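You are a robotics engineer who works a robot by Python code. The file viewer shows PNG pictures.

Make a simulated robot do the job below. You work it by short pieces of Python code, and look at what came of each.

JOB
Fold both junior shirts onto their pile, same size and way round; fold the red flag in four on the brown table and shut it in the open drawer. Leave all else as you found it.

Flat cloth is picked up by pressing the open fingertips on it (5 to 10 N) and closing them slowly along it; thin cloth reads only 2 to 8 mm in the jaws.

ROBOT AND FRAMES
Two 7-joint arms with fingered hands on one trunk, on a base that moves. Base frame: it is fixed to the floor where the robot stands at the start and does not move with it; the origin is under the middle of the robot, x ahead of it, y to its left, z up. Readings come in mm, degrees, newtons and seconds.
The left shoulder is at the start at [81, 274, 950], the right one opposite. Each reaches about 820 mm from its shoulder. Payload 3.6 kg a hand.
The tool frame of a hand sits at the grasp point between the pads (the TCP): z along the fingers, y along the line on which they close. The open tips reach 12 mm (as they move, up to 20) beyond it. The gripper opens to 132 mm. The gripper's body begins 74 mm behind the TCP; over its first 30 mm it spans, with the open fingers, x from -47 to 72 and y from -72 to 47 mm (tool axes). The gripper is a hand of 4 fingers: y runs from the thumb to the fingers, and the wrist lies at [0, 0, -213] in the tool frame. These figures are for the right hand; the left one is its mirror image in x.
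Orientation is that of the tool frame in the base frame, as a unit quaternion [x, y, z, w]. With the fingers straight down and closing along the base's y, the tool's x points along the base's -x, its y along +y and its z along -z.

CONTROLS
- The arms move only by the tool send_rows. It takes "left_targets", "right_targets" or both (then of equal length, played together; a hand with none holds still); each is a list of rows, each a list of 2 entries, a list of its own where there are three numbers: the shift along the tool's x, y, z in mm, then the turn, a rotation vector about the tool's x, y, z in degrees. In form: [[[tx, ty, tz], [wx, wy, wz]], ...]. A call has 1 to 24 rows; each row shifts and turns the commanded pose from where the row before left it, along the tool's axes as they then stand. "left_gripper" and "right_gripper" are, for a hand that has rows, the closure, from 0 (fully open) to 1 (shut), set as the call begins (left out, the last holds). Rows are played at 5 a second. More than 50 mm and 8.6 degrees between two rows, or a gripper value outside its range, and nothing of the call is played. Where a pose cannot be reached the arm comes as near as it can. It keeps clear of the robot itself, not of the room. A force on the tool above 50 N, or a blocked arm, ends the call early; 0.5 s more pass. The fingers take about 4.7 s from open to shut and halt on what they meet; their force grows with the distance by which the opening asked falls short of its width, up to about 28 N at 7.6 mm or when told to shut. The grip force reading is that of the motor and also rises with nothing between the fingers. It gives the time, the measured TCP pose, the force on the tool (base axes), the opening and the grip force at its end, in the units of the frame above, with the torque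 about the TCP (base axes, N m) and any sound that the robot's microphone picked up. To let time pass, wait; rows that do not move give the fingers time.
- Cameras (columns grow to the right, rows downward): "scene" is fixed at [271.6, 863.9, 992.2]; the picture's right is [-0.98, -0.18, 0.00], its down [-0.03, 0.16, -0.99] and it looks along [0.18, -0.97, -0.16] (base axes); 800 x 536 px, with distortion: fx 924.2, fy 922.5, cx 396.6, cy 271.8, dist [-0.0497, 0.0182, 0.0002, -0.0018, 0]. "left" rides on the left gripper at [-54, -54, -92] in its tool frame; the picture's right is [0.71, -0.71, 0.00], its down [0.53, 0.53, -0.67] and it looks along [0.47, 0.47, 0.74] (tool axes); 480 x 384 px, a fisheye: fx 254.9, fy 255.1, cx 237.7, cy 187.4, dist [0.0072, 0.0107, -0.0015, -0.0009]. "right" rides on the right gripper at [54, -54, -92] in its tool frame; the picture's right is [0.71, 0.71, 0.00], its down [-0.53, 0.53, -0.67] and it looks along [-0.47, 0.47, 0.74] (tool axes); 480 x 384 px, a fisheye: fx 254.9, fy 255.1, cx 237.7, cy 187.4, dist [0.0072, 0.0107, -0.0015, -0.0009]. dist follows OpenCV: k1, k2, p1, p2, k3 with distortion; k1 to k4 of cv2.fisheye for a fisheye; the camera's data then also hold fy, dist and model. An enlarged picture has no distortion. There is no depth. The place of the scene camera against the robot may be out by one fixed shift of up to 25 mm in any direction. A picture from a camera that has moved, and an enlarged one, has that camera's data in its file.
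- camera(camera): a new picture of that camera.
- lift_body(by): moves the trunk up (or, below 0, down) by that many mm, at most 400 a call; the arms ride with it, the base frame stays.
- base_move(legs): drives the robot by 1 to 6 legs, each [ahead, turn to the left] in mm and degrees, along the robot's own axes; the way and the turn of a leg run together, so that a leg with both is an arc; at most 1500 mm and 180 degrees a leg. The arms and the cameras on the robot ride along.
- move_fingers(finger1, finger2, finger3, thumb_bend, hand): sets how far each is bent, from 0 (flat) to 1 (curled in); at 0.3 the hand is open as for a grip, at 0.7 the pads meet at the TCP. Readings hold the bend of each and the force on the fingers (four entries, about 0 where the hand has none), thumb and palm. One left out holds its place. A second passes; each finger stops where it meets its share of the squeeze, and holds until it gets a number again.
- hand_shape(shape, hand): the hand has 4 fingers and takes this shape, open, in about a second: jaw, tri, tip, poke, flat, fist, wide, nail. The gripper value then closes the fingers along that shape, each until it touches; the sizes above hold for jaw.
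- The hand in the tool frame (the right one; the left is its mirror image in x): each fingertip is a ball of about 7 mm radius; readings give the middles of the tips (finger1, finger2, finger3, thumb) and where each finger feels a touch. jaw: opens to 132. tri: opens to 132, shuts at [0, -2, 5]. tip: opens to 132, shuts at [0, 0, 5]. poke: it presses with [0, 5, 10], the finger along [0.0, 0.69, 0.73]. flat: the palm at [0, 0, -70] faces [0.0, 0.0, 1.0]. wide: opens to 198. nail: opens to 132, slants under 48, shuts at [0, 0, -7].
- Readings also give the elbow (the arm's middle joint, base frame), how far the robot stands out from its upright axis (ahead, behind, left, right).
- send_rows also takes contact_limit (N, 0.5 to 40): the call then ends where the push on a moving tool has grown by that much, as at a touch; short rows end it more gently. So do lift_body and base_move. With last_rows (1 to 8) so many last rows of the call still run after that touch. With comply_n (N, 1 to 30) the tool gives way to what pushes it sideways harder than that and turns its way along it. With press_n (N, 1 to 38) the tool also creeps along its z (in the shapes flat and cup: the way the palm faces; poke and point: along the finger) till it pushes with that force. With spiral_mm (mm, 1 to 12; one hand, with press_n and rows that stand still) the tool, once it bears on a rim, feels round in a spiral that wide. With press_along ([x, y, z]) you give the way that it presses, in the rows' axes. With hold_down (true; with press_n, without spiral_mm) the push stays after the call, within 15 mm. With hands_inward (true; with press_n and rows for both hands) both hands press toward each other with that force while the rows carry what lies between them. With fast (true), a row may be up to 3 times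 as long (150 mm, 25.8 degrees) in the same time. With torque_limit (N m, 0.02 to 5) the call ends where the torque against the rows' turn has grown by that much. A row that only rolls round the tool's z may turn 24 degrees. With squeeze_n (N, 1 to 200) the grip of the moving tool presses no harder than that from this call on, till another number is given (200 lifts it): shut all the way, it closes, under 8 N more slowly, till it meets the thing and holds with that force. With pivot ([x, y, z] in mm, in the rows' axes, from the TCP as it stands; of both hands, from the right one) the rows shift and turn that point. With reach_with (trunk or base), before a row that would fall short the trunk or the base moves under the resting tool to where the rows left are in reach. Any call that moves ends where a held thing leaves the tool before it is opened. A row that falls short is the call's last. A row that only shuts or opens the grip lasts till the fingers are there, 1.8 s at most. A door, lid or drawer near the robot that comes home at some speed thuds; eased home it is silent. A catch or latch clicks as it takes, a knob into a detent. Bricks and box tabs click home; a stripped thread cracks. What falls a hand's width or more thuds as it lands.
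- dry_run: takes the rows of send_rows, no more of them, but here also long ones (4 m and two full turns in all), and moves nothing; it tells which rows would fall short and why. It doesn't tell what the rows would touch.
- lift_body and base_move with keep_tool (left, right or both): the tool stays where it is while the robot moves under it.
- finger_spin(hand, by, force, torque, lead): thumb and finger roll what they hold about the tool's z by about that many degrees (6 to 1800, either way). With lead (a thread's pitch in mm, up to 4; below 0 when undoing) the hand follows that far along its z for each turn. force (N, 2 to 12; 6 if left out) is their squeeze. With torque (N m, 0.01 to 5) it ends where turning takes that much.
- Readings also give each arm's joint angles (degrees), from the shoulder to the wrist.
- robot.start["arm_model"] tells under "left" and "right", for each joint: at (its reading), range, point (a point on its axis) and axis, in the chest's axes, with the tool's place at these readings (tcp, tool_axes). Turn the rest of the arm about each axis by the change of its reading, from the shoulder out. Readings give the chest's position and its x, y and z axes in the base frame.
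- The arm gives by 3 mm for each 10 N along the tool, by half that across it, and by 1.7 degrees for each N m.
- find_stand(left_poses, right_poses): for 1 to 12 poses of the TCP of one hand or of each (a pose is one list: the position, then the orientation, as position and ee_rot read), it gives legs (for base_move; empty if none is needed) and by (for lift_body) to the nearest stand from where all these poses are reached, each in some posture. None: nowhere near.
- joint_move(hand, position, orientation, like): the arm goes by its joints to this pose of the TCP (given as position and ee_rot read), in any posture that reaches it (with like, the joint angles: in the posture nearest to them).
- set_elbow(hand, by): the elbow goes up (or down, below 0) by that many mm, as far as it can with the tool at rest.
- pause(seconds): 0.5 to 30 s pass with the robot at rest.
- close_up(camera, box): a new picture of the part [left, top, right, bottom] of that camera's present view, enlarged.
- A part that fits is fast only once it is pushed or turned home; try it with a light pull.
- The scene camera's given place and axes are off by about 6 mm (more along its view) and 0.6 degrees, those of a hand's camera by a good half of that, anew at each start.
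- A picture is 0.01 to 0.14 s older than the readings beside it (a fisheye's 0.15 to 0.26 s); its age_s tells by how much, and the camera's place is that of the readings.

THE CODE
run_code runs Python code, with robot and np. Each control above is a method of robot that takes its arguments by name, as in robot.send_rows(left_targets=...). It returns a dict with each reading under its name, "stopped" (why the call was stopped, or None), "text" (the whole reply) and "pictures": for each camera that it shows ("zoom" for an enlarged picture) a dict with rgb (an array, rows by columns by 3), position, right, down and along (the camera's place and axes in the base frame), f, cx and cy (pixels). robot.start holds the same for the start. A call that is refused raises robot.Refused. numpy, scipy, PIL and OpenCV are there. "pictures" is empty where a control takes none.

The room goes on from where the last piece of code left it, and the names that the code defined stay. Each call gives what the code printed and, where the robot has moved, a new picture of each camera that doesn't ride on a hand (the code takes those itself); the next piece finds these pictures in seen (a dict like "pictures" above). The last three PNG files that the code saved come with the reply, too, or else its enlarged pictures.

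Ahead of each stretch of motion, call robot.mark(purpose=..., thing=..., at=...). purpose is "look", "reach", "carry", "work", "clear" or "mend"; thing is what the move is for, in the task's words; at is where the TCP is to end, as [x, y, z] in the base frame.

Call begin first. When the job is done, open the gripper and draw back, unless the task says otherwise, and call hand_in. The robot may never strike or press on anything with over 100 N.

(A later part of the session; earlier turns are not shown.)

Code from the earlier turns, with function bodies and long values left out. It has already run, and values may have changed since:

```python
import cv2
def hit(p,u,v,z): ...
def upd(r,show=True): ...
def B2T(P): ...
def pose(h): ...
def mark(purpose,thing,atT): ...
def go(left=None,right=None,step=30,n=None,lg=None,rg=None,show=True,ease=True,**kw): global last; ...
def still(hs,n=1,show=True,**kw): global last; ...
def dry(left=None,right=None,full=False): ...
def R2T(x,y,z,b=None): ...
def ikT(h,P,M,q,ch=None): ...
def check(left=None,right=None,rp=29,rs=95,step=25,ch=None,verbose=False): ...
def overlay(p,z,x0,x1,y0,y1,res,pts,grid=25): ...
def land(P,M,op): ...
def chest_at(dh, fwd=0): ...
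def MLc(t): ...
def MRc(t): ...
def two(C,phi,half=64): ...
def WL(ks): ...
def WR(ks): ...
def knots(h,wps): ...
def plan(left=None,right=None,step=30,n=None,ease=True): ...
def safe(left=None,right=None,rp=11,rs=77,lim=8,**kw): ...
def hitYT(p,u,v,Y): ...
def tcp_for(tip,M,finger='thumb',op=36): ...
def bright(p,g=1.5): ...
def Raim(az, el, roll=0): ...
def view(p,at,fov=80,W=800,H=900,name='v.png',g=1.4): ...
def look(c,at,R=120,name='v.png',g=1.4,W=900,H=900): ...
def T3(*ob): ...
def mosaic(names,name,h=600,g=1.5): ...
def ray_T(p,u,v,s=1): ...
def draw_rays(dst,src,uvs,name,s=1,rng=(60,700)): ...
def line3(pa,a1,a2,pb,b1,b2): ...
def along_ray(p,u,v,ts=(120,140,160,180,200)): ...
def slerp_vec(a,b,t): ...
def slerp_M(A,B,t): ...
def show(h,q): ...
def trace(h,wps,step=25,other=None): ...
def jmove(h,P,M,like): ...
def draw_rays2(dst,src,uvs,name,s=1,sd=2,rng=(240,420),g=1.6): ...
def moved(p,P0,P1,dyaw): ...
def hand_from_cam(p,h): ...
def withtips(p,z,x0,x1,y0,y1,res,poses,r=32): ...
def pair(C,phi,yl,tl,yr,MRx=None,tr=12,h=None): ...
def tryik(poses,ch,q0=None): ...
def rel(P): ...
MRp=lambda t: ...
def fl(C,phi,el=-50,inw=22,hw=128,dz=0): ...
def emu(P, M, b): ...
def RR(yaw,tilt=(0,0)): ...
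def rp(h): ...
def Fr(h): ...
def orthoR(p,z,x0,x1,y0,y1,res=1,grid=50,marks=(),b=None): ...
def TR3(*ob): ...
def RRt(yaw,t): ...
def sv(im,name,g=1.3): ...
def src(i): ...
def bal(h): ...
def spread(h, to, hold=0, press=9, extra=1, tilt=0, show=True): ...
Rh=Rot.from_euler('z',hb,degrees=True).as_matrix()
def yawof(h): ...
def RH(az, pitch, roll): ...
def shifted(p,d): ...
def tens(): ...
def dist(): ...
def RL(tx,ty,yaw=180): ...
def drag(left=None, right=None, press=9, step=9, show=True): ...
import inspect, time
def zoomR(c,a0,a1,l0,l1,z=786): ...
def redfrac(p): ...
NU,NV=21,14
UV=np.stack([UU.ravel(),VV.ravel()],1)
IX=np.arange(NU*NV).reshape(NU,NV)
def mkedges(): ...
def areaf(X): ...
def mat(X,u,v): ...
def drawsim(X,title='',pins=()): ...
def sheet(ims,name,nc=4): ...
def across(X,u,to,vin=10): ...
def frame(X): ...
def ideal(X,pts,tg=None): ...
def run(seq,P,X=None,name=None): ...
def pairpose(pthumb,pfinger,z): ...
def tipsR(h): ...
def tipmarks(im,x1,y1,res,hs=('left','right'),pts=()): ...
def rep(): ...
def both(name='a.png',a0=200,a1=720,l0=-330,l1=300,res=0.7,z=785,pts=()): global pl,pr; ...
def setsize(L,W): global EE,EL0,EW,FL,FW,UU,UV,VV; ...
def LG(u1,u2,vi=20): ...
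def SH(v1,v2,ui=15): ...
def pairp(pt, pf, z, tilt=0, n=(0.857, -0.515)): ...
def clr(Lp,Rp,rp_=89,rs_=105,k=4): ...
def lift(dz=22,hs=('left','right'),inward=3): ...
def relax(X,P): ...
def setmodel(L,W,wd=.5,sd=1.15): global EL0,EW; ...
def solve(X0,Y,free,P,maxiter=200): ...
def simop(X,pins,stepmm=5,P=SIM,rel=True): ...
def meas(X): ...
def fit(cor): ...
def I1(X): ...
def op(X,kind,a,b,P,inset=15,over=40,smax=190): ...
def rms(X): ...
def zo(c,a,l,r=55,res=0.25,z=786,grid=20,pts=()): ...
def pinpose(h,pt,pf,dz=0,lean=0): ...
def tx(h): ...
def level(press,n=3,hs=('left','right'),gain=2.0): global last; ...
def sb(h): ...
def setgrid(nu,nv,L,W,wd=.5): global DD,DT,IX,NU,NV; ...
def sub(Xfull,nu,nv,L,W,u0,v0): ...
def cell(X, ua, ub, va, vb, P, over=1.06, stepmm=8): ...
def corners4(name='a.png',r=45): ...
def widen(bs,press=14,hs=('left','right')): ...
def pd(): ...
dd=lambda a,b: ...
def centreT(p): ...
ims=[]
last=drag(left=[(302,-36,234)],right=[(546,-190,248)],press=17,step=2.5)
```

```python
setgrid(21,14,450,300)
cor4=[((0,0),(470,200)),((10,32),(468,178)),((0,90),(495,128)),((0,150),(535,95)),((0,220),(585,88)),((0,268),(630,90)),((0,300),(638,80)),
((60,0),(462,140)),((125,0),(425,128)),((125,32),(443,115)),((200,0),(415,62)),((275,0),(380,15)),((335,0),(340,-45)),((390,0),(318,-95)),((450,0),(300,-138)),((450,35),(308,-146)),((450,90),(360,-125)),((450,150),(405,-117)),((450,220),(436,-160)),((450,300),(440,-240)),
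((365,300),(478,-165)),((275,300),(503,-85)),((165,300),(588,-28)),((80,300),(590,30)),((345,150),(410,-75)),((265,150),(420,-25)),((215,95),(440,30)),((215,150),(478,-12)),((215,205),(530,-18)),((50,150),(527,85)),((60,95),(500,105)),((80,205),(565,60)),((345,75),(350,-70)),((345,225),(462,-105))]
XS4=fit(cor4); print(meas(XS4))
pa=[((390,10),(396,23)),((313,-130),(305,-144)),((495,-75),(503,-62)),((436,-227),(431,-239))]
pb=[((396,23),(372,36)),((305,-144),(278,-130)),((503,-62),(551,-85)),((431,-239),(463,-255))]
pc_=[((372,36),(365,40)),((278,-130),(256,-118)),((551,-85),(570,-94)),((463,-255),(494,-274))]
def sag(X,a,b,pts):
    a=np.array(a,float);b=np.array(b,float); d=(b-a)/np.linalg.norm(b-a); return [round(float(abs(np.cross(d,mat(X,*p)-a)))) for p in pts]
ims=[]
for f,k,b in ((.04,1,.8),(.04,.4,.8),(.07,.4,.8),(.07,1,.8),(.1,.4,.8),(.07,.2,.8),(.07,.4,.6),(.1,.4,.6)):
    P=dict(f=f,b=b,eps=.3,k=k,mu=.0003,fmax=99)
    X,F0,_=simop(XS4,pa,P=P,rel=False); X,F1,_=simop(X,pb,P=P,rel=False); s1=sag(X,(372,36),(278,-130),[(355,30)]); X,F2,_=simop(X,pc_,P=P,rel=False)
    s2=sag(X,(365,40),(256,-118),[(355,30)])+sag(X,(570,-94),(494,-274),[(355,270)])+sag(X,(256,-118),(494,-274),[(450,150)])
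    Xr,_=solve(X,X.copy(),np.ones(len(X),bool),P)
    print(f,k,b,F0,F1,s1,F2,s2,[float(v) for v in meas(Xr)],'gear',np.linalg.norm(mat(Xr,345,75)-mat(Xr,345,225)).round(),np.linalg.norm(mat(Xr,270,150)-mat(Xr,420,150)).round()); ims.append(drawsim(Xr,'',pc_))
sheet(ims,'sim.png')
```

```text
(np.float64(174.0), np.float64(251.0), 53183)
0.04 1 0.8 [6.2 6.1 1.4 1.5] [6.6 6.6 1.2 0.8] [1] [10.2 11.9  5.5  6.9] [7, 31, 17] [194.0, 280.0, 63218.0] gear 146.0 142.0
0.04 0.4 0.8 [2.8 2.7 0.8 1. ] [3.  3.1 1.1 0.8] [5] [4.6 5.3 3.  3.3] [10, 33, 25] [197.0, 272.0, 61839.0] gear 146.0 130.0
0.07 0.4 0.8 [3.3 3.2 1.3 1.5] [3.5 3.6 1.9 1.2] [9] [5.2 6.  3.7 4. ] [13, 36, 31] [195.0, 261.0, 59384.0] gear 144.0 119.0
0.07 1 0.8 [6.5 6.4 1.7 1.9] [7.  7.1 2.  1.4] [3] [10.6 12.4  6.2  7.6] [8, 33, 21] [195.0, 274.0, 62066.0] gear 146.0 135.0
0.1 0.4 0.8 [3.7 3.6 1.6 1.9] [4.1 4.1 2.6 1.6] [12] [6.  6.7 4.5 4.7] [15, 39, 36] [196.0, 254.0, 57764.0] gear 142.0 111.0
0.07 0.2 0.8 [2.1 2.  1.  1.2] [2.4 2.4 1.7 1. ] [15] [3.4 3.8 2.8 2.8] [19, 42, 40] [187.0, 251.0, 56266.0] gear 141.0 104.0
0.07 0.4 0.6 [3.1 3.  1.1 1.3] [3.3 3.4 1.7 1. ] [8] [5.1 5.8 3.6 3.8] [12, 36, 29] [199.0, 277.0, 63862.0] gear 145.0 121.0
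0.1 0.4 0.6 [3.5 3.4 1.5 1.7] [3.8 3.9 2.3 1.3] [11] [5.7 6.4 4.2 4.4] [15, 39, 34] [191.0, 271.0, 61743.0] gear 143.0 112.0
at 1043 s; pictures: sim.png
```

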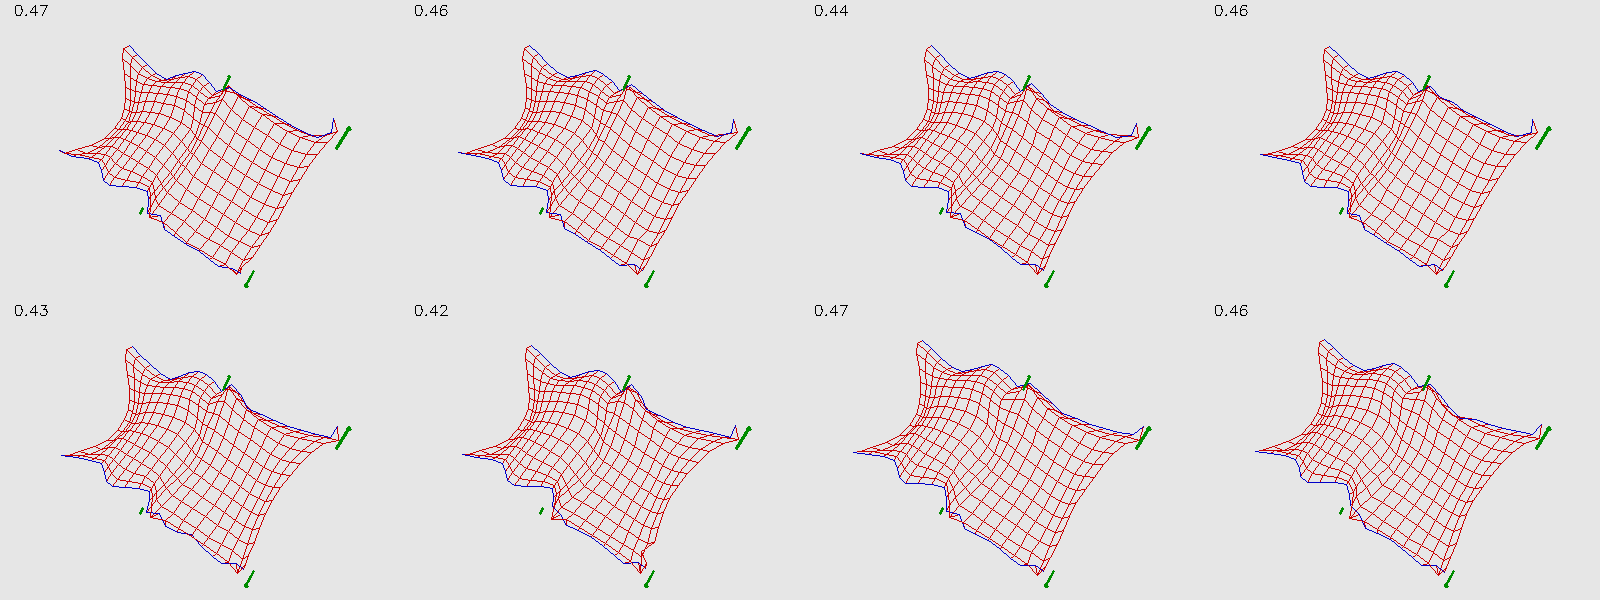

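```python
PB=dict(f=.07,b=.8,eps=.3,k=.2,mu=.0003,fmax=2.6)
cor5=[((0,0),(403,120)),((10,32),(415,97)),((0,90),(455,62)),((0,150),(510,43)),((0,220),(565,60)),((0,268),(590,78)),((0,300),(598,70)),
((60,0),(418,72)),((125,0),(403,47)),((200,0),(400,0)),((275,0),(358,-2)),((275,32),(368,-16)),((335,0),(350,-70)),((390,0),(312,-110)),((450,0),(248,-134)),((450,35),(268,-142)),((450,90),(350,-162)),((450,150),(410,-180)),((450,220),(465,-212)),((450,300),(507,-287)),
((365,300),(505,-205)),((275,300),(585,-100)),((215,300),(570,-68)),((165,300),(590,-52)),((80,300),(572,20)),((345,150),(430,-135)),((265,150),(428,-80)),((215,95),(435,-42)),((215,150),(485,-68)),((215,205),(535,-73)),((50,150),(510,32)),((60,95),(465,45)),((80,205),(553,25)),((345,72),(353,-125)),((345,228),(512,-130))]
XS5=fit(cor5); print(meas(XS5),I1(XS5))
def cell(X,ua,ub,va,vb,P,ov=1.25,stepmm=8,smax=195):
    ii=[IX[ua,va],IX[ua,vb],IX[ub,va],IX[ub,vb]]; p=X[ii]; B=UV[ii]-UV[ii].mean(0); hw=abs(B[0]); sc=np.array([ov,ov]); j=int(np.argmin(hw)); sc[j]=min(ov,smax/2/hw[j]); B=B*sc; B=np.stack([B[:,1],-B[:,0]],1)
    A=p-p.mean(0); U,S,Vt=np.linalg.svd(B.T@A); R_=U@np.diag([1,np.linalg.det(U@Vt)])@Vt; T=B@R_+p.mean(0)
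    n=max(2,int(np.ceil(np.linalg.norm(T-p,axis=1).max()/stepmm))); free=np.ones(len(X),bool); free[ii]=False; dx=np.zeros_like(X); X=X.copy()
    for it in range(n):
        X0=X; Y=X+dx*.8; Y[ii]=X0[ii]+(T-p)/n; X,g=solve(X0,Y,free,P,100); dx=X-X0; F=np.linalg.norm(g[ii],axis=1)
        if F.max()>P['fmax']: break
    e=X[ii].copy(); X,_=solve(X,X.copy(),np.ones(len(X),bool),P,150)
    return X,F.round(1),list(zip(p,e))
us=[(0,7),(6,14),(13,20),(0,10),(10,20),(0,20),(3,10),(10,17),(0,5),(15,20)]; vs=[(1,12),(1,7),(6,12),(3,10),(0,13)]
menu=[u+v for u in us for v in vs if min((u[1]-u[0])*22.5,(v[1]-v[0])*23)<185]; print(len(menu))
def score(X): return -areaf(X)-I1(X)+rms(X)/400
GS=dict(X=XS5,seq=[],ims=[drawsim(XS5,'now')])
def greedy(tmax=100):
    t=time.time()
    while time.time()-t<tmax:
        res=[(score(r[0]),o,r) for o in menu for r in [cell(GS['X'],*o,PB)]]; s,o,r=min(res,key=lambda x:x[0]); GS['X']=r[0]; GS['seq'].append(o); GS['ims'].append(drawsim(r[0],str(o),r[2])); print(o,round(areaf(r[0]),2),I1(r[0]),rms(r[0]))
        if len(GS['seq'])>=11: break
greedy(); sheet(GS['ims'],'sim.png')
```

```text
(np.float64(199.0), np.float64(246.0), 56751) 0.563
44
(0, 20, 3, 10) 0.39 0.609 49.0
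(3, 10, 0, 13) 0.49 0.64 51.8
(13, 20, 0, 13) 0.52 0.649 55.6
(0, 20, 3, 10) 0.52 0.653 38.4
(3, 10, 0, 13) 0.55 0.659 44.0
(13, 20, 0, 13) 0.57 0.674 49.0
(0, 20, 3, 10) 0.55 0.668 36.0
(0, 7, 0, 13) 0.56 0.673 42.4
(0, 20, 3, 10) 0.54 0.674 37.0
(13, 20, 0, 13) 0.57 0.678 42.2
(3, 10, 0, 13) 0.58 0.686 49.7
at 1043 s; pictures: sim.png
```

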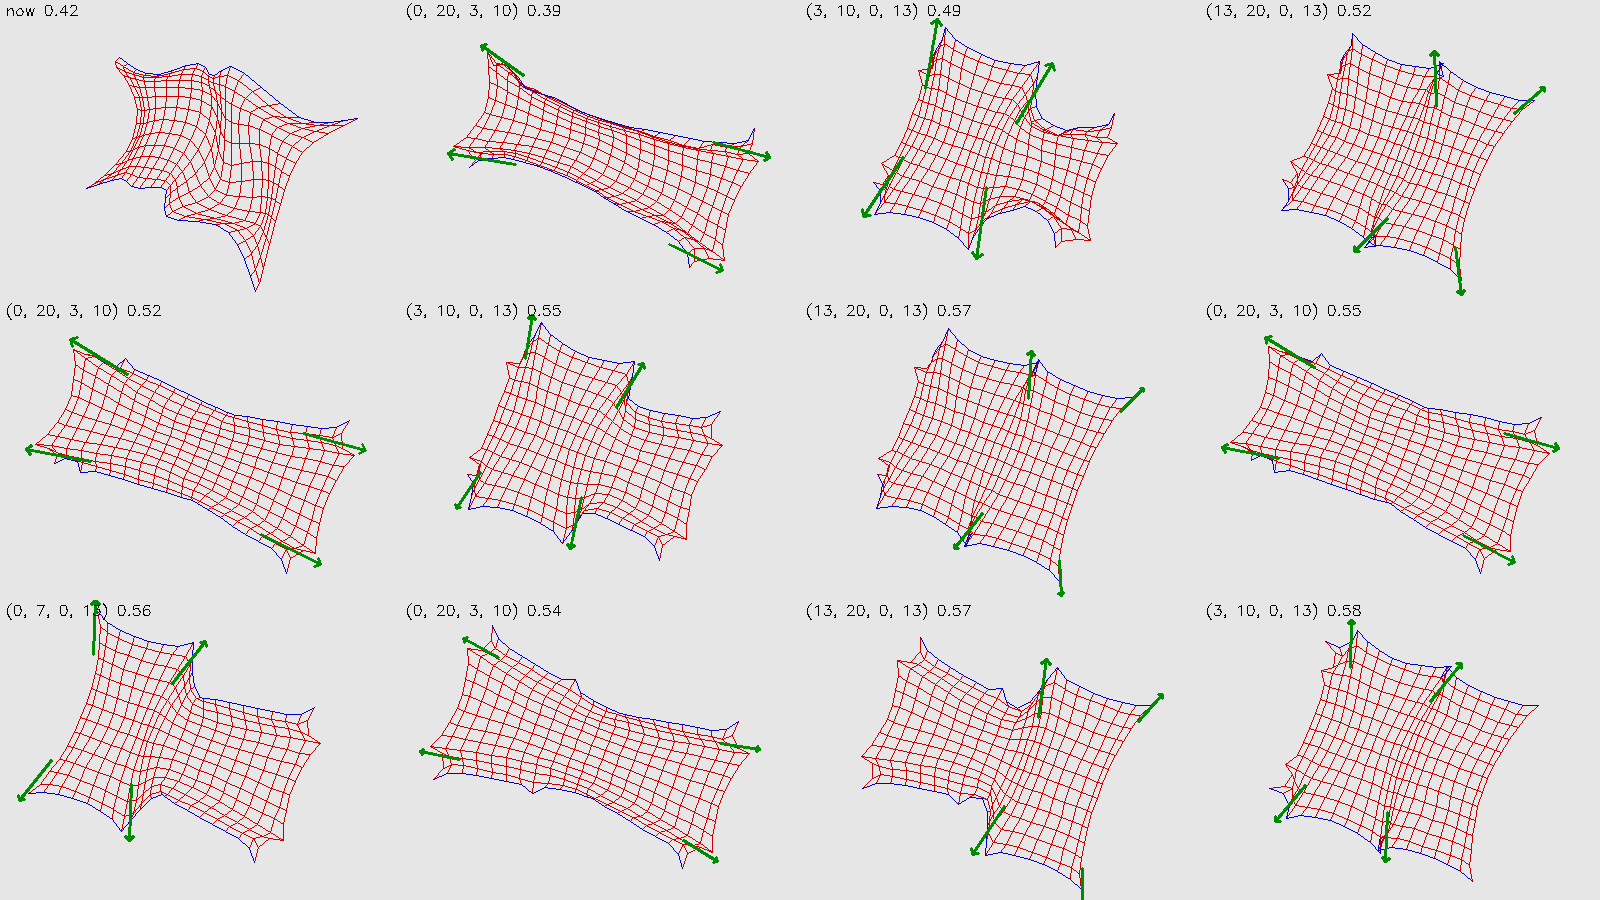

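```python
def multi(X,ij,tg,P,stepmm=5):
    ii=[IX[i,j] for i,j in ij]; p=X[ii]; B=np.array(tg,float); B=B-B.mean(0); B=np.stack([B[:,1],-B[:,0]],1)
    A=p-p.mean(0); U,S,Vt=np.linalg.svd(B.T@A); R_=U@np.diag([1,np.linalg.det(U@Vt)])@Vt; T=B@R_+p.mean(0)
    n=max(2,int(np.ceil(np.linalg.norm(T-p,axis=1).max()/stepmm))); free=np.ones(len(X),bool); free[ii]=False; dx=np.zeros_like(X); X=X.copy()
    for it in range(n):
        X0=X; Y=X+dx*.8; Y[ii]=X0[ii]+(T-p)/n; X,g=solve(X0,Y,free,P,120); dx=X-X0; F=np.linalg.norm(g[ii],axis=1)
        if F.max()>P['fmax']: break
    e=X[ii].copy(); X,_=solve(X,X.copy(),np.ones(len(X),bool),P,150)
    return X,F.round(1),list(zip(p,e))
setgrid(21,14,450,300); Xa=cell(XS5,0,8,1,12,PB)[0]; print(areaf(Xa)); ims=[drawsim(Xa,'left cell')]
Xq=sub(Xa,11,8,225,150,0,0); ims.append(drawsim(Xq,'quarter'))
for fm in (1.2,2.2):
    P=dict(PB,fmax=fm)
    for nm,ij,tg in (('4',[(0,0),(0,7),(10,0),(10,7)],[(0,0),(0,170),(260,0),(260,170)]),
        ('bars S',[(0,0),(0,3),(0,7),(10,0),(10,3),(10,7)],[(0,0),(0,65),(0,150),(260,0),(260,65),(260,150)]),
        ('bars L',[(1,0),(5,0),(9,0),(1,7),(5,7),(9,7)],[(0,0),(95,0),(190,0),(0,180),(95,180),(190,180)]),
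        ('bars L2',[(0,0),(5,0),(10,0),(0,7),(5,7),(10,7)],[(0,0),(95,0),(190,0),(0,180),(95,180),(190,180)]),
        ('7',[(0,0),(0,7),(6,0),(6,7),(10,0),(10,7)],[(0,0),(0,146),(146,0),(146,146),(260,0),(260,146)])):
        X,F,p=multi(Xq,ij,tg,P); print(fm,nm,F,round(areaf(X),2)); ims.append(drawsim(X,nm,p))
sheet(ims,'sim.png'); setgrid(21,14,450,300)
```

```text
0.40166578205473336
1.2 4 [1.4 1.1 1.2 1.2] 0.56
1.2 bars S [1.3 1.  1.1 1.1 1.  1.2] 0.65
1.2 bars L [1.2 0.7 0.9 1.1 0.5 1.1] 0.55
1.2 bars L2 [1.2 1.1 1.1 1.3 0.9 1.2] 0.57
1.2 7 [1.1 0.9 0.6 0.6 1.2 1.4] 0.61
2.2 4 [2.5 2.3 2.4 2.4] 0.66
2.2 bars S [2.2 2.2 2.3 2.2 2.2 2.3] 0.71
2.2 bars L [2.5 2.1 2.4 2.4 2.  2.4] 0.68
2.2 bars L2 [1.8 2.4 1.9 1.9 2.2 1.9] 0.65
2.2 7 [1.7 1.6 1.  1.1 2.3 2.4] 0.7
at 1043 s; pictures: sim.png
```

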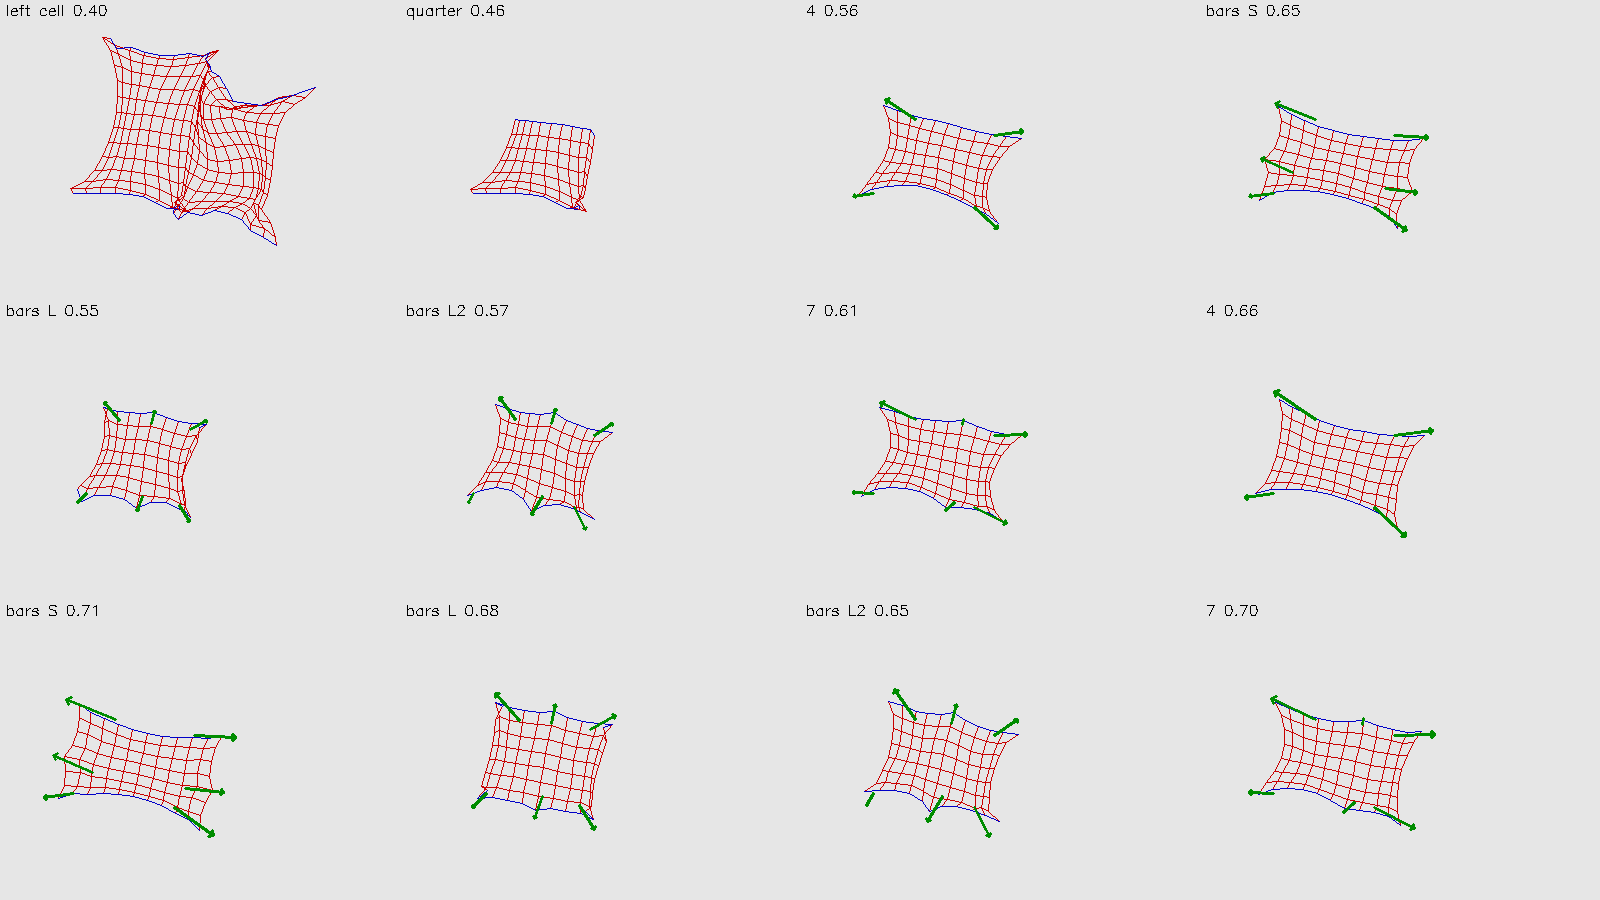

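```python
def mirr(X):
    Q=X.reshape(NU,NV,2); A=Q[:NU//2+1].reshape(-1,2); B=Q[::-1][:NU//2+1].reshape(-1,2); a=Q[NU//2,0]; b=Q[NU//2,-1]; d=(b-a)/np.linalg.norm(b-a); n=np.array([-d[1],d[0]])
    Am=A-2*((A-a)@n)[:,None]*n; e=np.linalg.norm(Am-B,axis=1).reshape(-1,NV); return e.mean().round(),e[0,[0,NV//2,-1]].round()
ims=[drawsim(XS5,'now')]; print(mirr(XS5))
for nm,ij,tg in (('8',[(0,0),(0,13),(8,1),(8,12)],[(0,-15),(0,315),(195,15),(195,285)]),('10',[(0,0),(0,13),(10,1),(10,12)],[(0,-15),(0,315),(195,20),(195,280)]),('12',[(0,0),(0,13),(12,1),(12,12)],[(0,-15),(0,315),(195,25),(195,275)]),
   ('S3',[(0,3),(0,10),(20,3),(20,10)],[(0,0),(0,185),(470,0),(470,185)]),('S2',[(0,1),(0,12),(19,3),(19,10)],[(0,0),(0,195),(440,0),(440,195)])):
    X,F,p=multi(XS5,ij,tg,dict(PB,fmax=2.4)); print(nm,F,round(areaf(X),2),I1(X),mirr(X)); ims.append(drawsim(X,nm,p))
sheet(ims,'sim.png',3)
```

```text
(np.float64(53.0), array([79., 72., 94.]))
8 [2.4 2.6 2.4 2.3] 0.4 0.6 (np.float64(23.0), array([17.,  4., 30.]))
10 [2.2 2.4 2.  1.8] 0.39 0.595 (np.float64(38.0), array([35., 32., 42.]))
12 [2.  1.9 1.2 1.2] 0.37 0.557 (np.float64(25.0), array([34., 15., 25.]))
S3 [2.3 2.2 2.  2.4] 0.41 0.603 (np.float64(19.0), array([18., 25., 57.]))
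S2 [1.4 1.5 2.3 2.5] 0.39 0.594 (np.float64(26.0), array([22., 60., 54.]))
at 1043 s; pictures: sim.png
```

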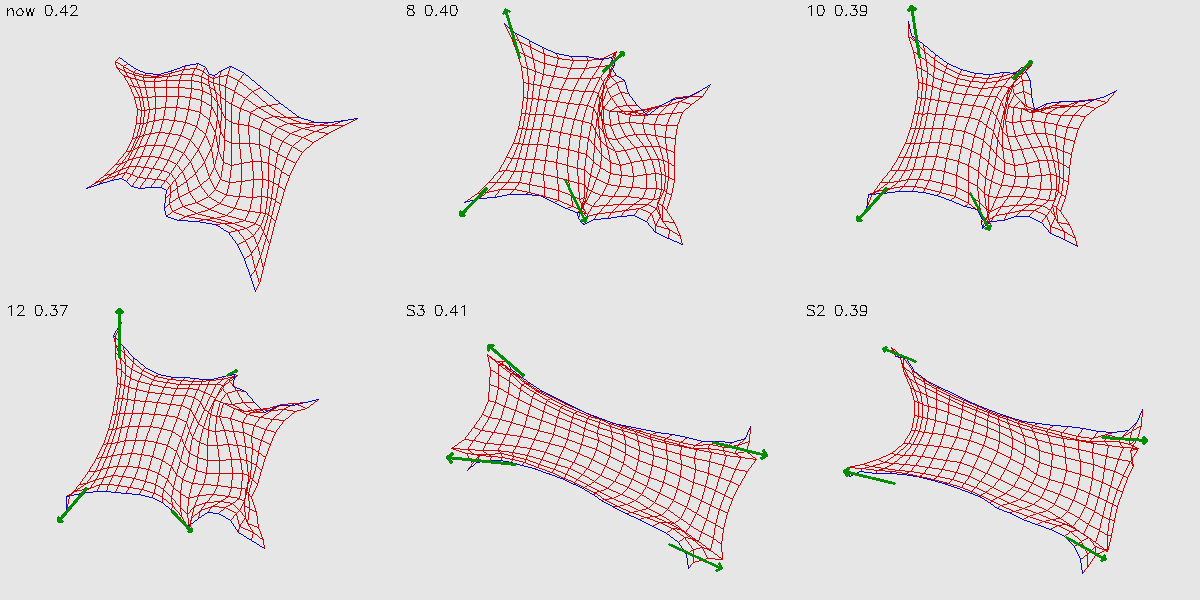

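```python
from scipy.spatial import ConvexHull
def rectdims(X):
    (c,(a,b),t)=cv2.minAreaRect(X.astype(np.float32)); return round(max(a,b)),round(min(a,b))
setgrid(21,14,450,300)
X8=multi(XS5,[(0,0),(0,13),(8,1),(8,12)],[(0,-15),(0,315),(195,15),(195,285)],dict(PB,fmax=2.4))[0]
X3=multi(XS5,[(0,3),(0,10),(20,3),(20,10)],[(0,0),(0,185),(470,0),(470,185)],dict(PB,fmax=2.4))[0]
ims=[]
S4=([(0,0),(0,7),(10,0),(10,7)],[(0,0),(0,165),(260,0),(260,165)]); L4=([(2,0),(8,0),(2,7),(8,7)],[(0,0),(150,0),(0,180),(150,180)]); S4b=([(0,1),(0,6),(10,1),(10,6)],[(0,0),(0,125),(260,0),(260,125)])
for nm,Xf in (('now',XS5),('8',X8),('S3',X3)):
    for u0,v0 in ((0,0),(225,150)):
        X=sub(Xf,11,8,225,150,u0,v0); out=[round(areaf(X),2)]; P=dict(PB,fmax=1.4)
        for o in (S4,L4,S4b,L4,S4):
            X,F,p=multi(X,*o,P); out.append((round(areaf(X),2),rectdims(X)))
            if nm!='8' and u0==0: ims.append(drawsim(X,nm,p))
        print(nm,u0,v0,out)
sheet(ims,'sim.png',5); setgrid(21,14,450,300)
```

```text
now 0 0 [np.float64(0.38), (np.float64(0.51), (229, 140)), (np.float64(0.58), (207, 149)), (np.float64(0.61), (226, 137)), (np.float64(0.63), (189, 150)), (np.float64(0.65), (224, 142))]
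now 225 150 [np.float64(0.53), (np.float64(0.55), (215, 139)), (np.float64(0.58), (200, 149)), (np.float64(0.62), (225, 140)), (np.float64(0.64), (191, 150)), (np.float64(0.65), (223, 143))]
8 0 0 [np.float64(0.46), (np.float64(0.55), (222, 137)), (np.float64(0.58), (207, 150)), (np.float64(0.62), (229, 135)), (np.float64(0.64), (190, 150)), (np.float64(0.65), (224, 142))]
8 225 150 [np.float64(0.33), (np.float64(0.51), (219, 142)), (np.float64(0.57), (199, 149)), (np.float64(0.62), (225, 141)), (np.float64(0.65), (191, 150)), (np.float64(0.66), (224, 144))]
S3 0 0 [np.float64(0.42), (np.float64(0.5), (214, 147)), (np.float64(0.58), (202, 151)), (np.float64(0.62), (225, 135)), (np.float64(0.64), (188, 151)), (np.float64(0.65), (224, 142))]
S3 225 150 [np.float64(0.42), (np.float64(0.51), (217, 146)), (np.float64(0.59), (201, 151)), (np.float64(0.61), (225, 137)), (np.float64(0.63), (187, 151)), (np.float64(0.65), (224, 141))]
at 1043 s; pictures: sim.png
```

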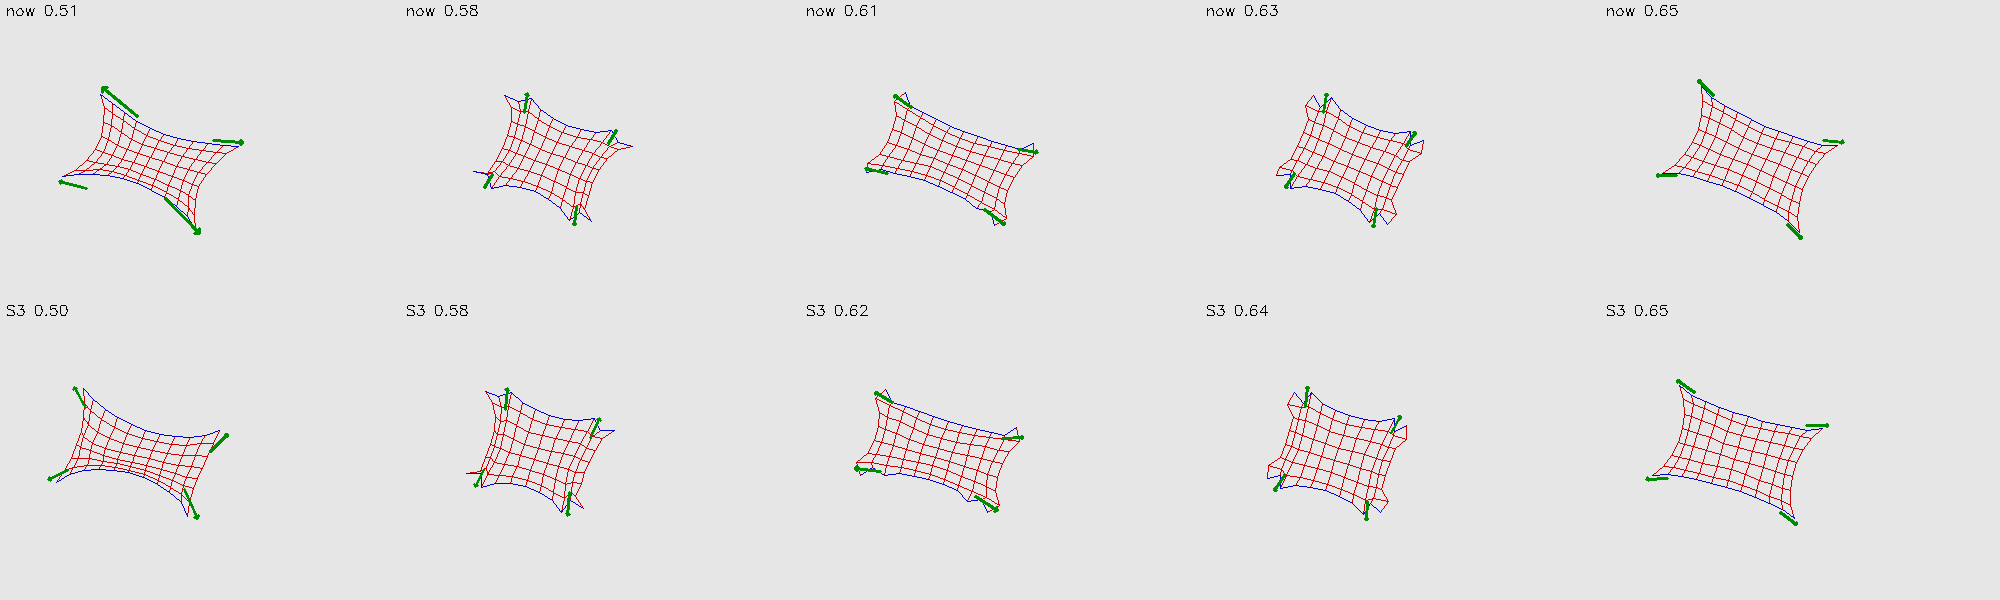

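```python
mark('mend','red flag',R2T(410,50,800))
upd(robot.move_fingers(finger2=0.45,thumb_bend=0.45,hand='left'),False); upd(robot.move_fingers(finger2=0.39,thumb_bend=0.39,hand='right'),False)
Lp=(R2T(405,52,835),RR(255)); Rp=(R2T(578,8,835),RR(255))
safe(left=[Lp],right=[Rp],rp=58,rs=67,step=22); rep()
sv(np.vstack([np.hstack([zo('right',585,55),zo('right',575,-45)]),np.hstack([zo('left',418,90),zo('left',400,5)])]),'a.png',1.15)
```

```text
n 7 hands (25.6, 'sideA', 'sideB', 6) arms (35.1, 'wrist', 'fore', 6) ik err 0.8 q end {'left': [82, 31, -77, 101, -97, 85, 161], 'right': [93, -5, -77, 13, -88, 83, -40]}
[6 rows] right hand would fall short: row 6 (row 6: the arm would meet the robot's body; short by 3.0 mm and 1.0 degrees; the last pose is in reach with the trunk moved by -50.0 mm; with reach_with the robot looks for a place from which the rows are in reach)
NOT RUN
None d 286.2 tens (-0.2, -0.1)
  left [384.8 110.3 959.8] yaw 215.2 F [-0.5 -0.1  0.2] tq [ 0.02 -0.1   0.02] [0.0, 0.1, 0.0, 0.0, 0.0, 0.0] [0.76, 0.45, 0.77, 0.45] [[374.1, 125.7, 986.7], [346.2, 82.3, 955.0], [395.8, 94.8, 987.2], [423.4, 137.3, 954.6]]
  right [ 540.  -130.3  960.1] yaw 215.2 F [-0.4 -0.4 -0.6] tq [ 0.06 -0.06  0.  ] [0.1, 0.1, 0.0, 0.0, 0.0, 0.0] [0.77, 0.37, 0.76, 0.41] [[551.1, -145.6, 987.4], [490.7, -166.1, 953.8], [528.9, -114.0, 986.2], [587.6, -97.5, 955.4]]
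at 1046 s; pictures: scene, a.png
```

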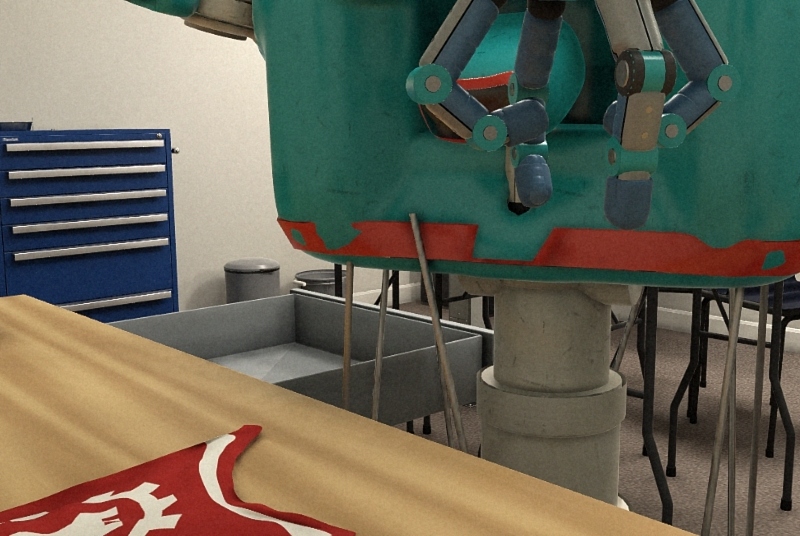

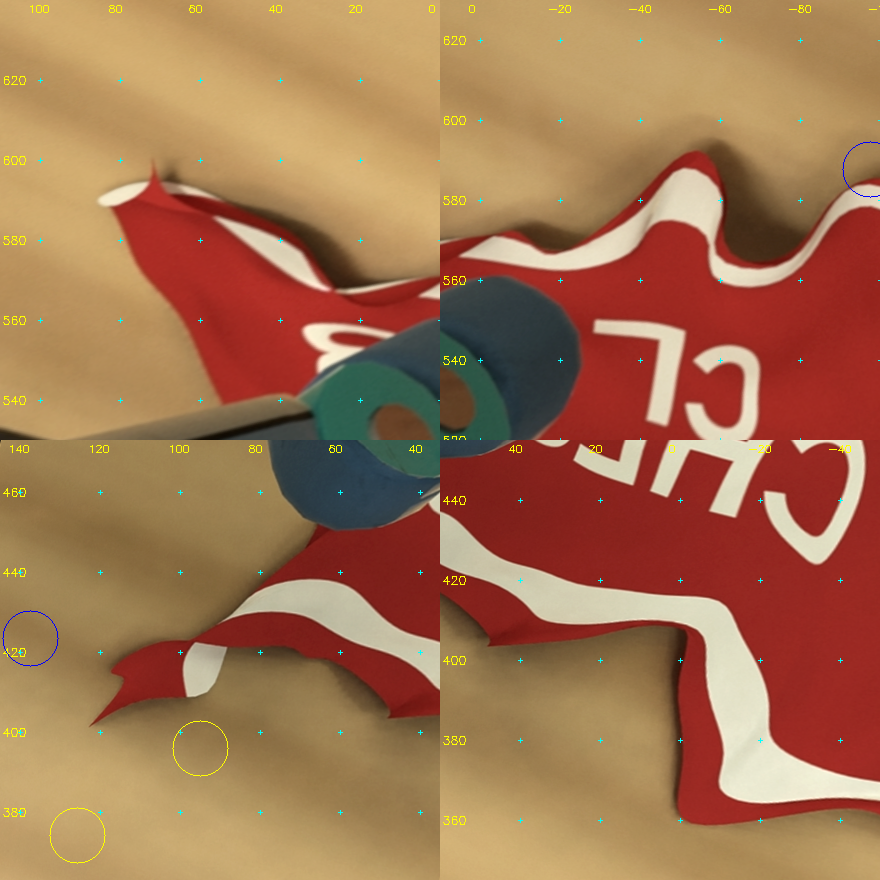

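```python
upd(robot.move_fingers(finger2=0.39,thumb_bend=0.39,hand='left'),False); upd(robot.move_fingers(finger2=0.325,thumb_bend=0.325,hand='right'),False)
Lp=pinpose('left',(416,101),(401,-14),26); Rp=(R2T(530,-110,880),RR(238))
safe(left=[Lp],right=[Rp],rp=68,rs=67,step=22); rep()
sv(np.hstack([zo('left',418,90),zo('left',400,-10)]),'a.png',1.15)
```

```text
n 8 hands (72.4, 'palm', 'sideB', 7) arms (103.0, 'fore', 'palm', 7) ik err 0.0 q end {'left': [81, 29, -78, 98, -99, 84, 167], 'right': [88, 34, -76, 76, -89, 86, 1]}
[7 rows] every row is in reach
t=1050.4 stop=None baseT=[-192.8  647.9   23.6] chestz=1096.3
 left: T=[164.4 851.9 817.9] z_ax=[ 0. -0. -1.] y_ax=[ 0.27 -0.96  0.  ] F=[-0.6  0.3  0.1] open=53.1 ff=0.1 q=[81, 29, -78, 99, -99, 84, 167]
 right: T=[336.4 759.2 880.1] z_ax=[-0.  0. -1.] y_ax=[-0.15 -0.99  0.  ] F=[-0.5 -0.8 -0.3] open=66.4 ff=0.1 q=[88, 34, -76, 76, -89, 86, 1]
  >> stops so far: 2, the hardest at 73 N
None d 205.1 tens (-0.6, 0.2)
  left [409.   43.9 817.9] yaw 262.2 F [-0.4  0.5  0.1] tq [-0.07 -0.07  0.01] [0.0, 0.0, 0.1, 0.1, 0.1, 0.1] [0.76, 0.39, 0.77, 0.42] [[390.4, 46.6, 844.8], [401.1, -12.2, 813.1], [427.7, 41.4, 845.3], [416.5, 100.4, 813.6]]
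  right [ 529.6 -109.8  880.1] yaw 237.5 F [-0.8 -0.5 -0.3] tq [ 0.06 -0.11  0.01] [0.0, 0.1, 0.1, 0.0, 0.1, 0.1] [0.77, 0.32, 0.76, 0.32] [[545.8, -119.8, 907.3], [492.0, -168.3, 875.1], [513.4, -99.0, 906.3], [568.3, -49.7, 875.2]]
at 1050 s; pictures: scene, a.png
```

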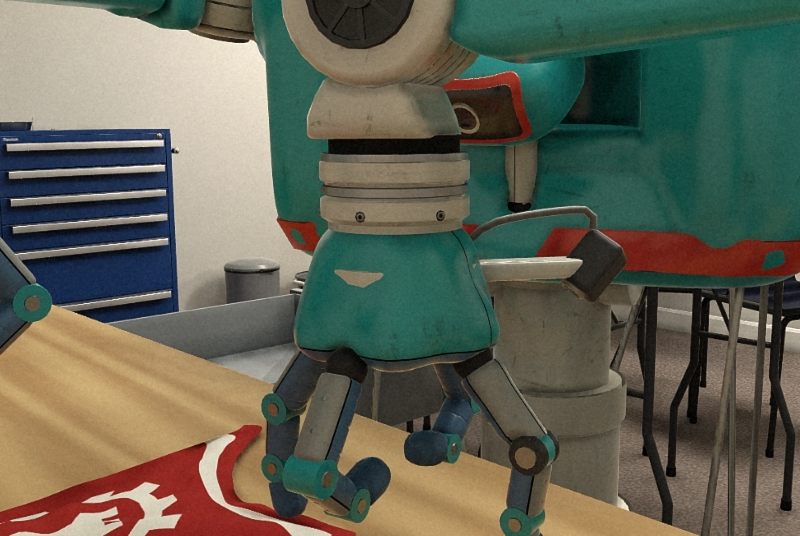

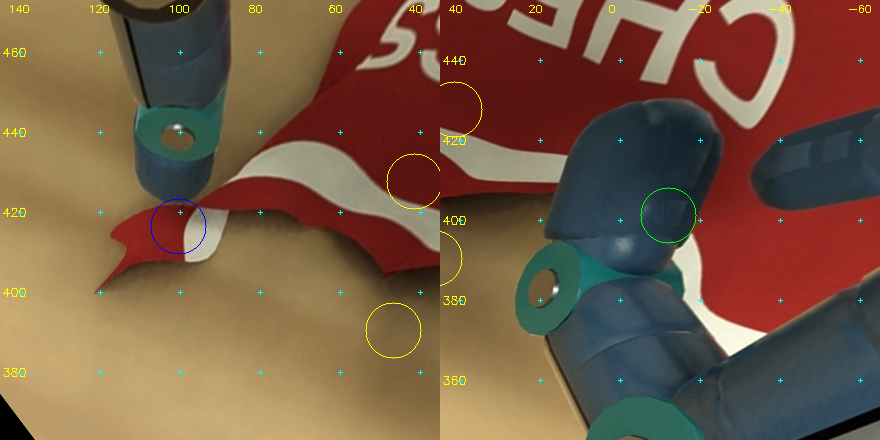

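```python
Lp=pinpose('left',(414.5,100),(400,-13.5),5)
go(left=[Lp],step=8,show=False); still(('left',),5,press_n=9,show=False); level(9,2,hs=('left',),gain=0.8); print(sb('left'))
P,M=pose('left'); go(left=[(R2T(402,16,P[2]),RR(245))],n=8,press_n=9,show=False); print(last['stopped'],sb('left'),tipsR('left')[[3,1]])
both('b.png',a0=180,a1=660,l0=-330,l1=200,res=0.6)
```

```text
left N9.6 f5.5 t4.1 gap 115 bend [0.76, 0.39, 0.77, 0.42]
None left N10.7 f6.8 t3.9 gap 117 bend [0.76, 0.4, 0.77, 0.4] [[428.   71.1 786.9]
 [380.  -35.7 788.6]]
at 1055 s; pictures: scene, b.png
```

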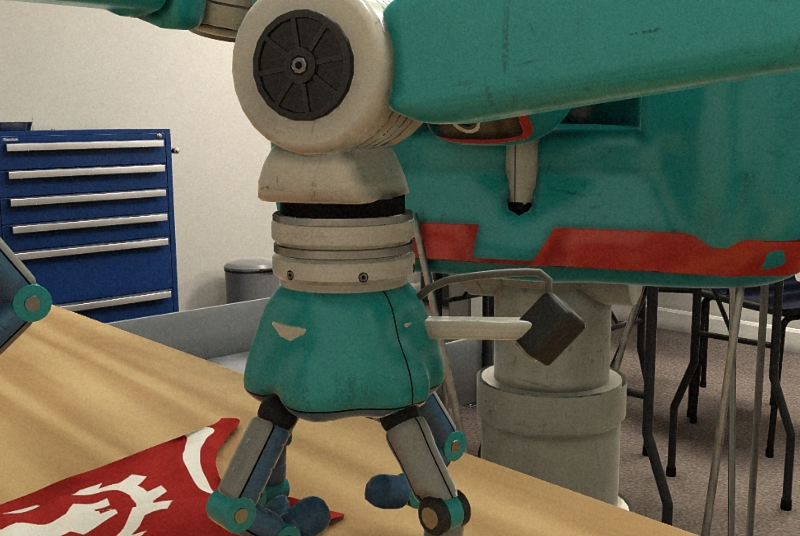

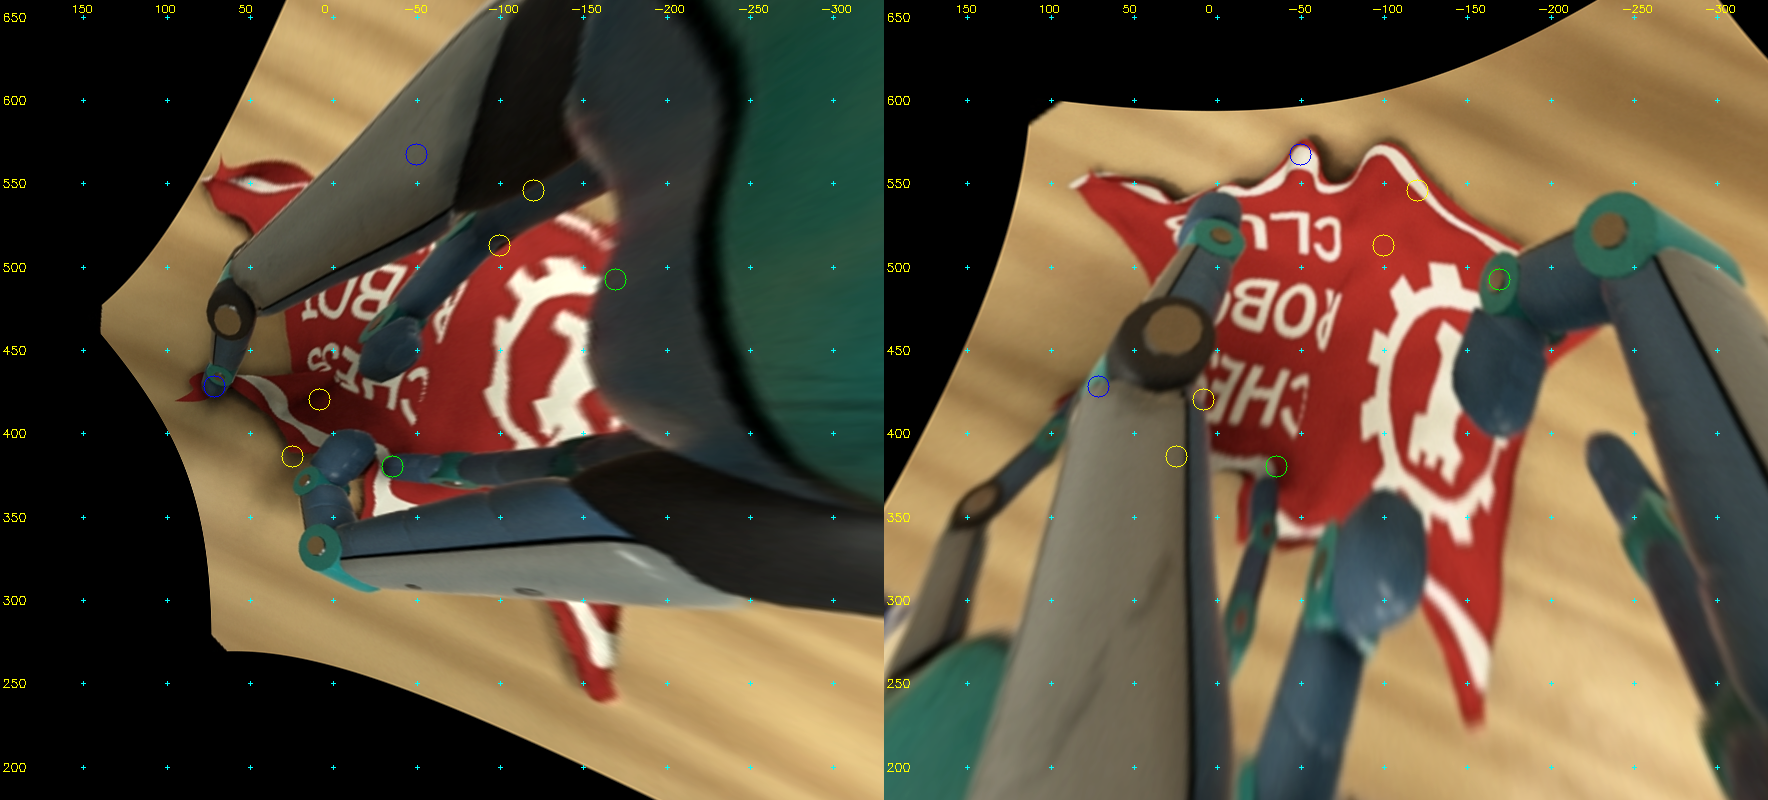

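```python
TUCK=True
def hand_caps(h,P,M,r_pinch=29,r_side=95):
    caps=[]; 
    if isinstance(r_pinch,dict): r_pinch=r_pinch[h]
    if isinstance(r_side,dict): r_side=r_side[h]
    for nm,d,r in (('sideA',(1,0),r_side),('sideB',(-1,0),r_side),('f2',(0,1),r_pinch),('thumb',(0,-1),r_pinch)):
        zt=5 if r<=73 else 5-(r-73)*0.6
        pts=[(33,-74),(43+(r-7)*0.36,-28-(r-7)*0.1),(r,zt)] if r>=0 else [(33,-80),(57,-46),(38,-20),(19,-27)]
        W=[P+M@np.array([d[0]*a,d[1]*a,z]) for a,z in pts]
        caps+= [(nm,W[i],W[i+1],11 if i==0 else 9.5) for i in range(len(W)-1)]
    sx=1 if h=='right' else -1
    caps.append(('palm',P+M@[0,0,-105],P+M@[0,0,-110],54))
    caps.append(('wrist',P+M@[0,0,-130],P+M@[0,0,-220],44))
    caps.append(('cam',P+M@[sx*60,-60,-98],P+M@[sx*62,-62,-115],25))
    return caps
sv(np.hstack([zo('right',545,55),zo('right',548,-60)]),'a.png',1.15)
for ln in (0,-6,6):
    Rp=pinpose('right',(545,70),(545,-68),26,lean=ln); print(ln,(Rh.T@Rp[1])[:,2].round(2),clr(pose('left'),Rp,{'left':58,'right':70},-1,3)); check(right=[Rp],rp={'left':58,'right':70},rs=-1); dry(right=[Rp,(Rp[0]-[0,0,26],Rp[1])])
```

```text
0 [ 0. -0. -1.] [(('sideA', 'sideB'), 21.0), (('palm', 'sideB'), 26.7), (('palm', 'palm'), 36.4)]
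n 7 hands (21.0, 'sideA', 'sideB', 6) arms (32.8, 'wrist', 'fore', 6) ik err 0.0 q end {'left': [80, 24, -80, 94, -100, 81, 152], 'right': [88, 10, -79, 47, -91, 82, -36]}
[6 rows] every row is in reach
-6 [-0.1  -0.   -0.99] [(('sideA', 'sideB'), 28.7), (('palm', 'sideB'), 30.2), (('palm', 'palm'), 47.6)]
n 7 hands (28.7, 'palm', 'sideB', 5) arms (32.6, 'wrist', 'fore', 6) ik err 0.0 q end {'left': [80, 24, -80, 94, -100, 81, 152], 'right': [89, 3, -77, 31, -87, 86, -46]}
[6 rows] every row is in reach
6 [ 0.1  -0.   -0.99] [(('sideA', 'sideB'), 13.6), (('palm', 'sideB'), 24.5), (('palm', 'palm'), 25.0)]
n 7 hands (13.6, 'sideA', 'sideB', 6) arms (22.3, 'wrist', 'fore', 6) ik err 0.0 q end {'left': [80, 24, -80, 94, -100, 81, 152], 'right': [88, 14, -80, 57, -96, 78, -29]}
[6 rows] every row is in reach
at 1055 s; pictures: scene, a.png
```

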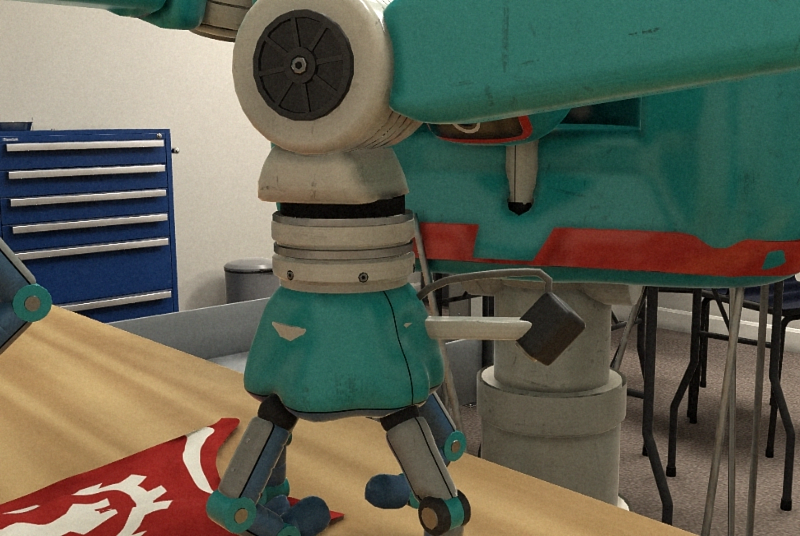

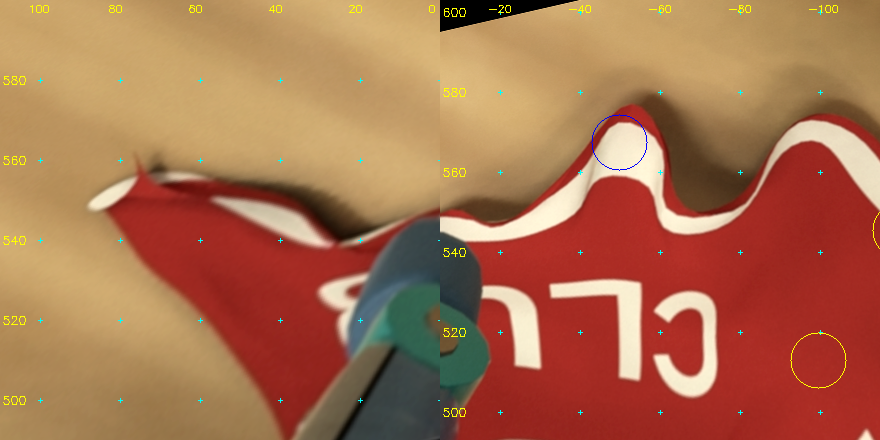

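```python
Rp=pinpose('right',(547,69),(544,-70),24); mark('mend','red flag',Rp[0])
go(right=[(R2T(552,-30,850),RR(260)),Rp],step=16,show=False); print(last['stopped'],tipsR('right')[[3,1]],Fr('left'),Fr('right'))
sv(np.hstack([zo('right',545,55),zo('right',548,-60),zo('left',545,55)]),'a.png',1.15)
```

```text
None [[548.1  69.4 813.7]
 [544.1 -71.6 813.8]] [ 0.4  2.  10.6] [-0.7 -0.2 -0.1]
at 1058 s; pictures: scene, a.png
```

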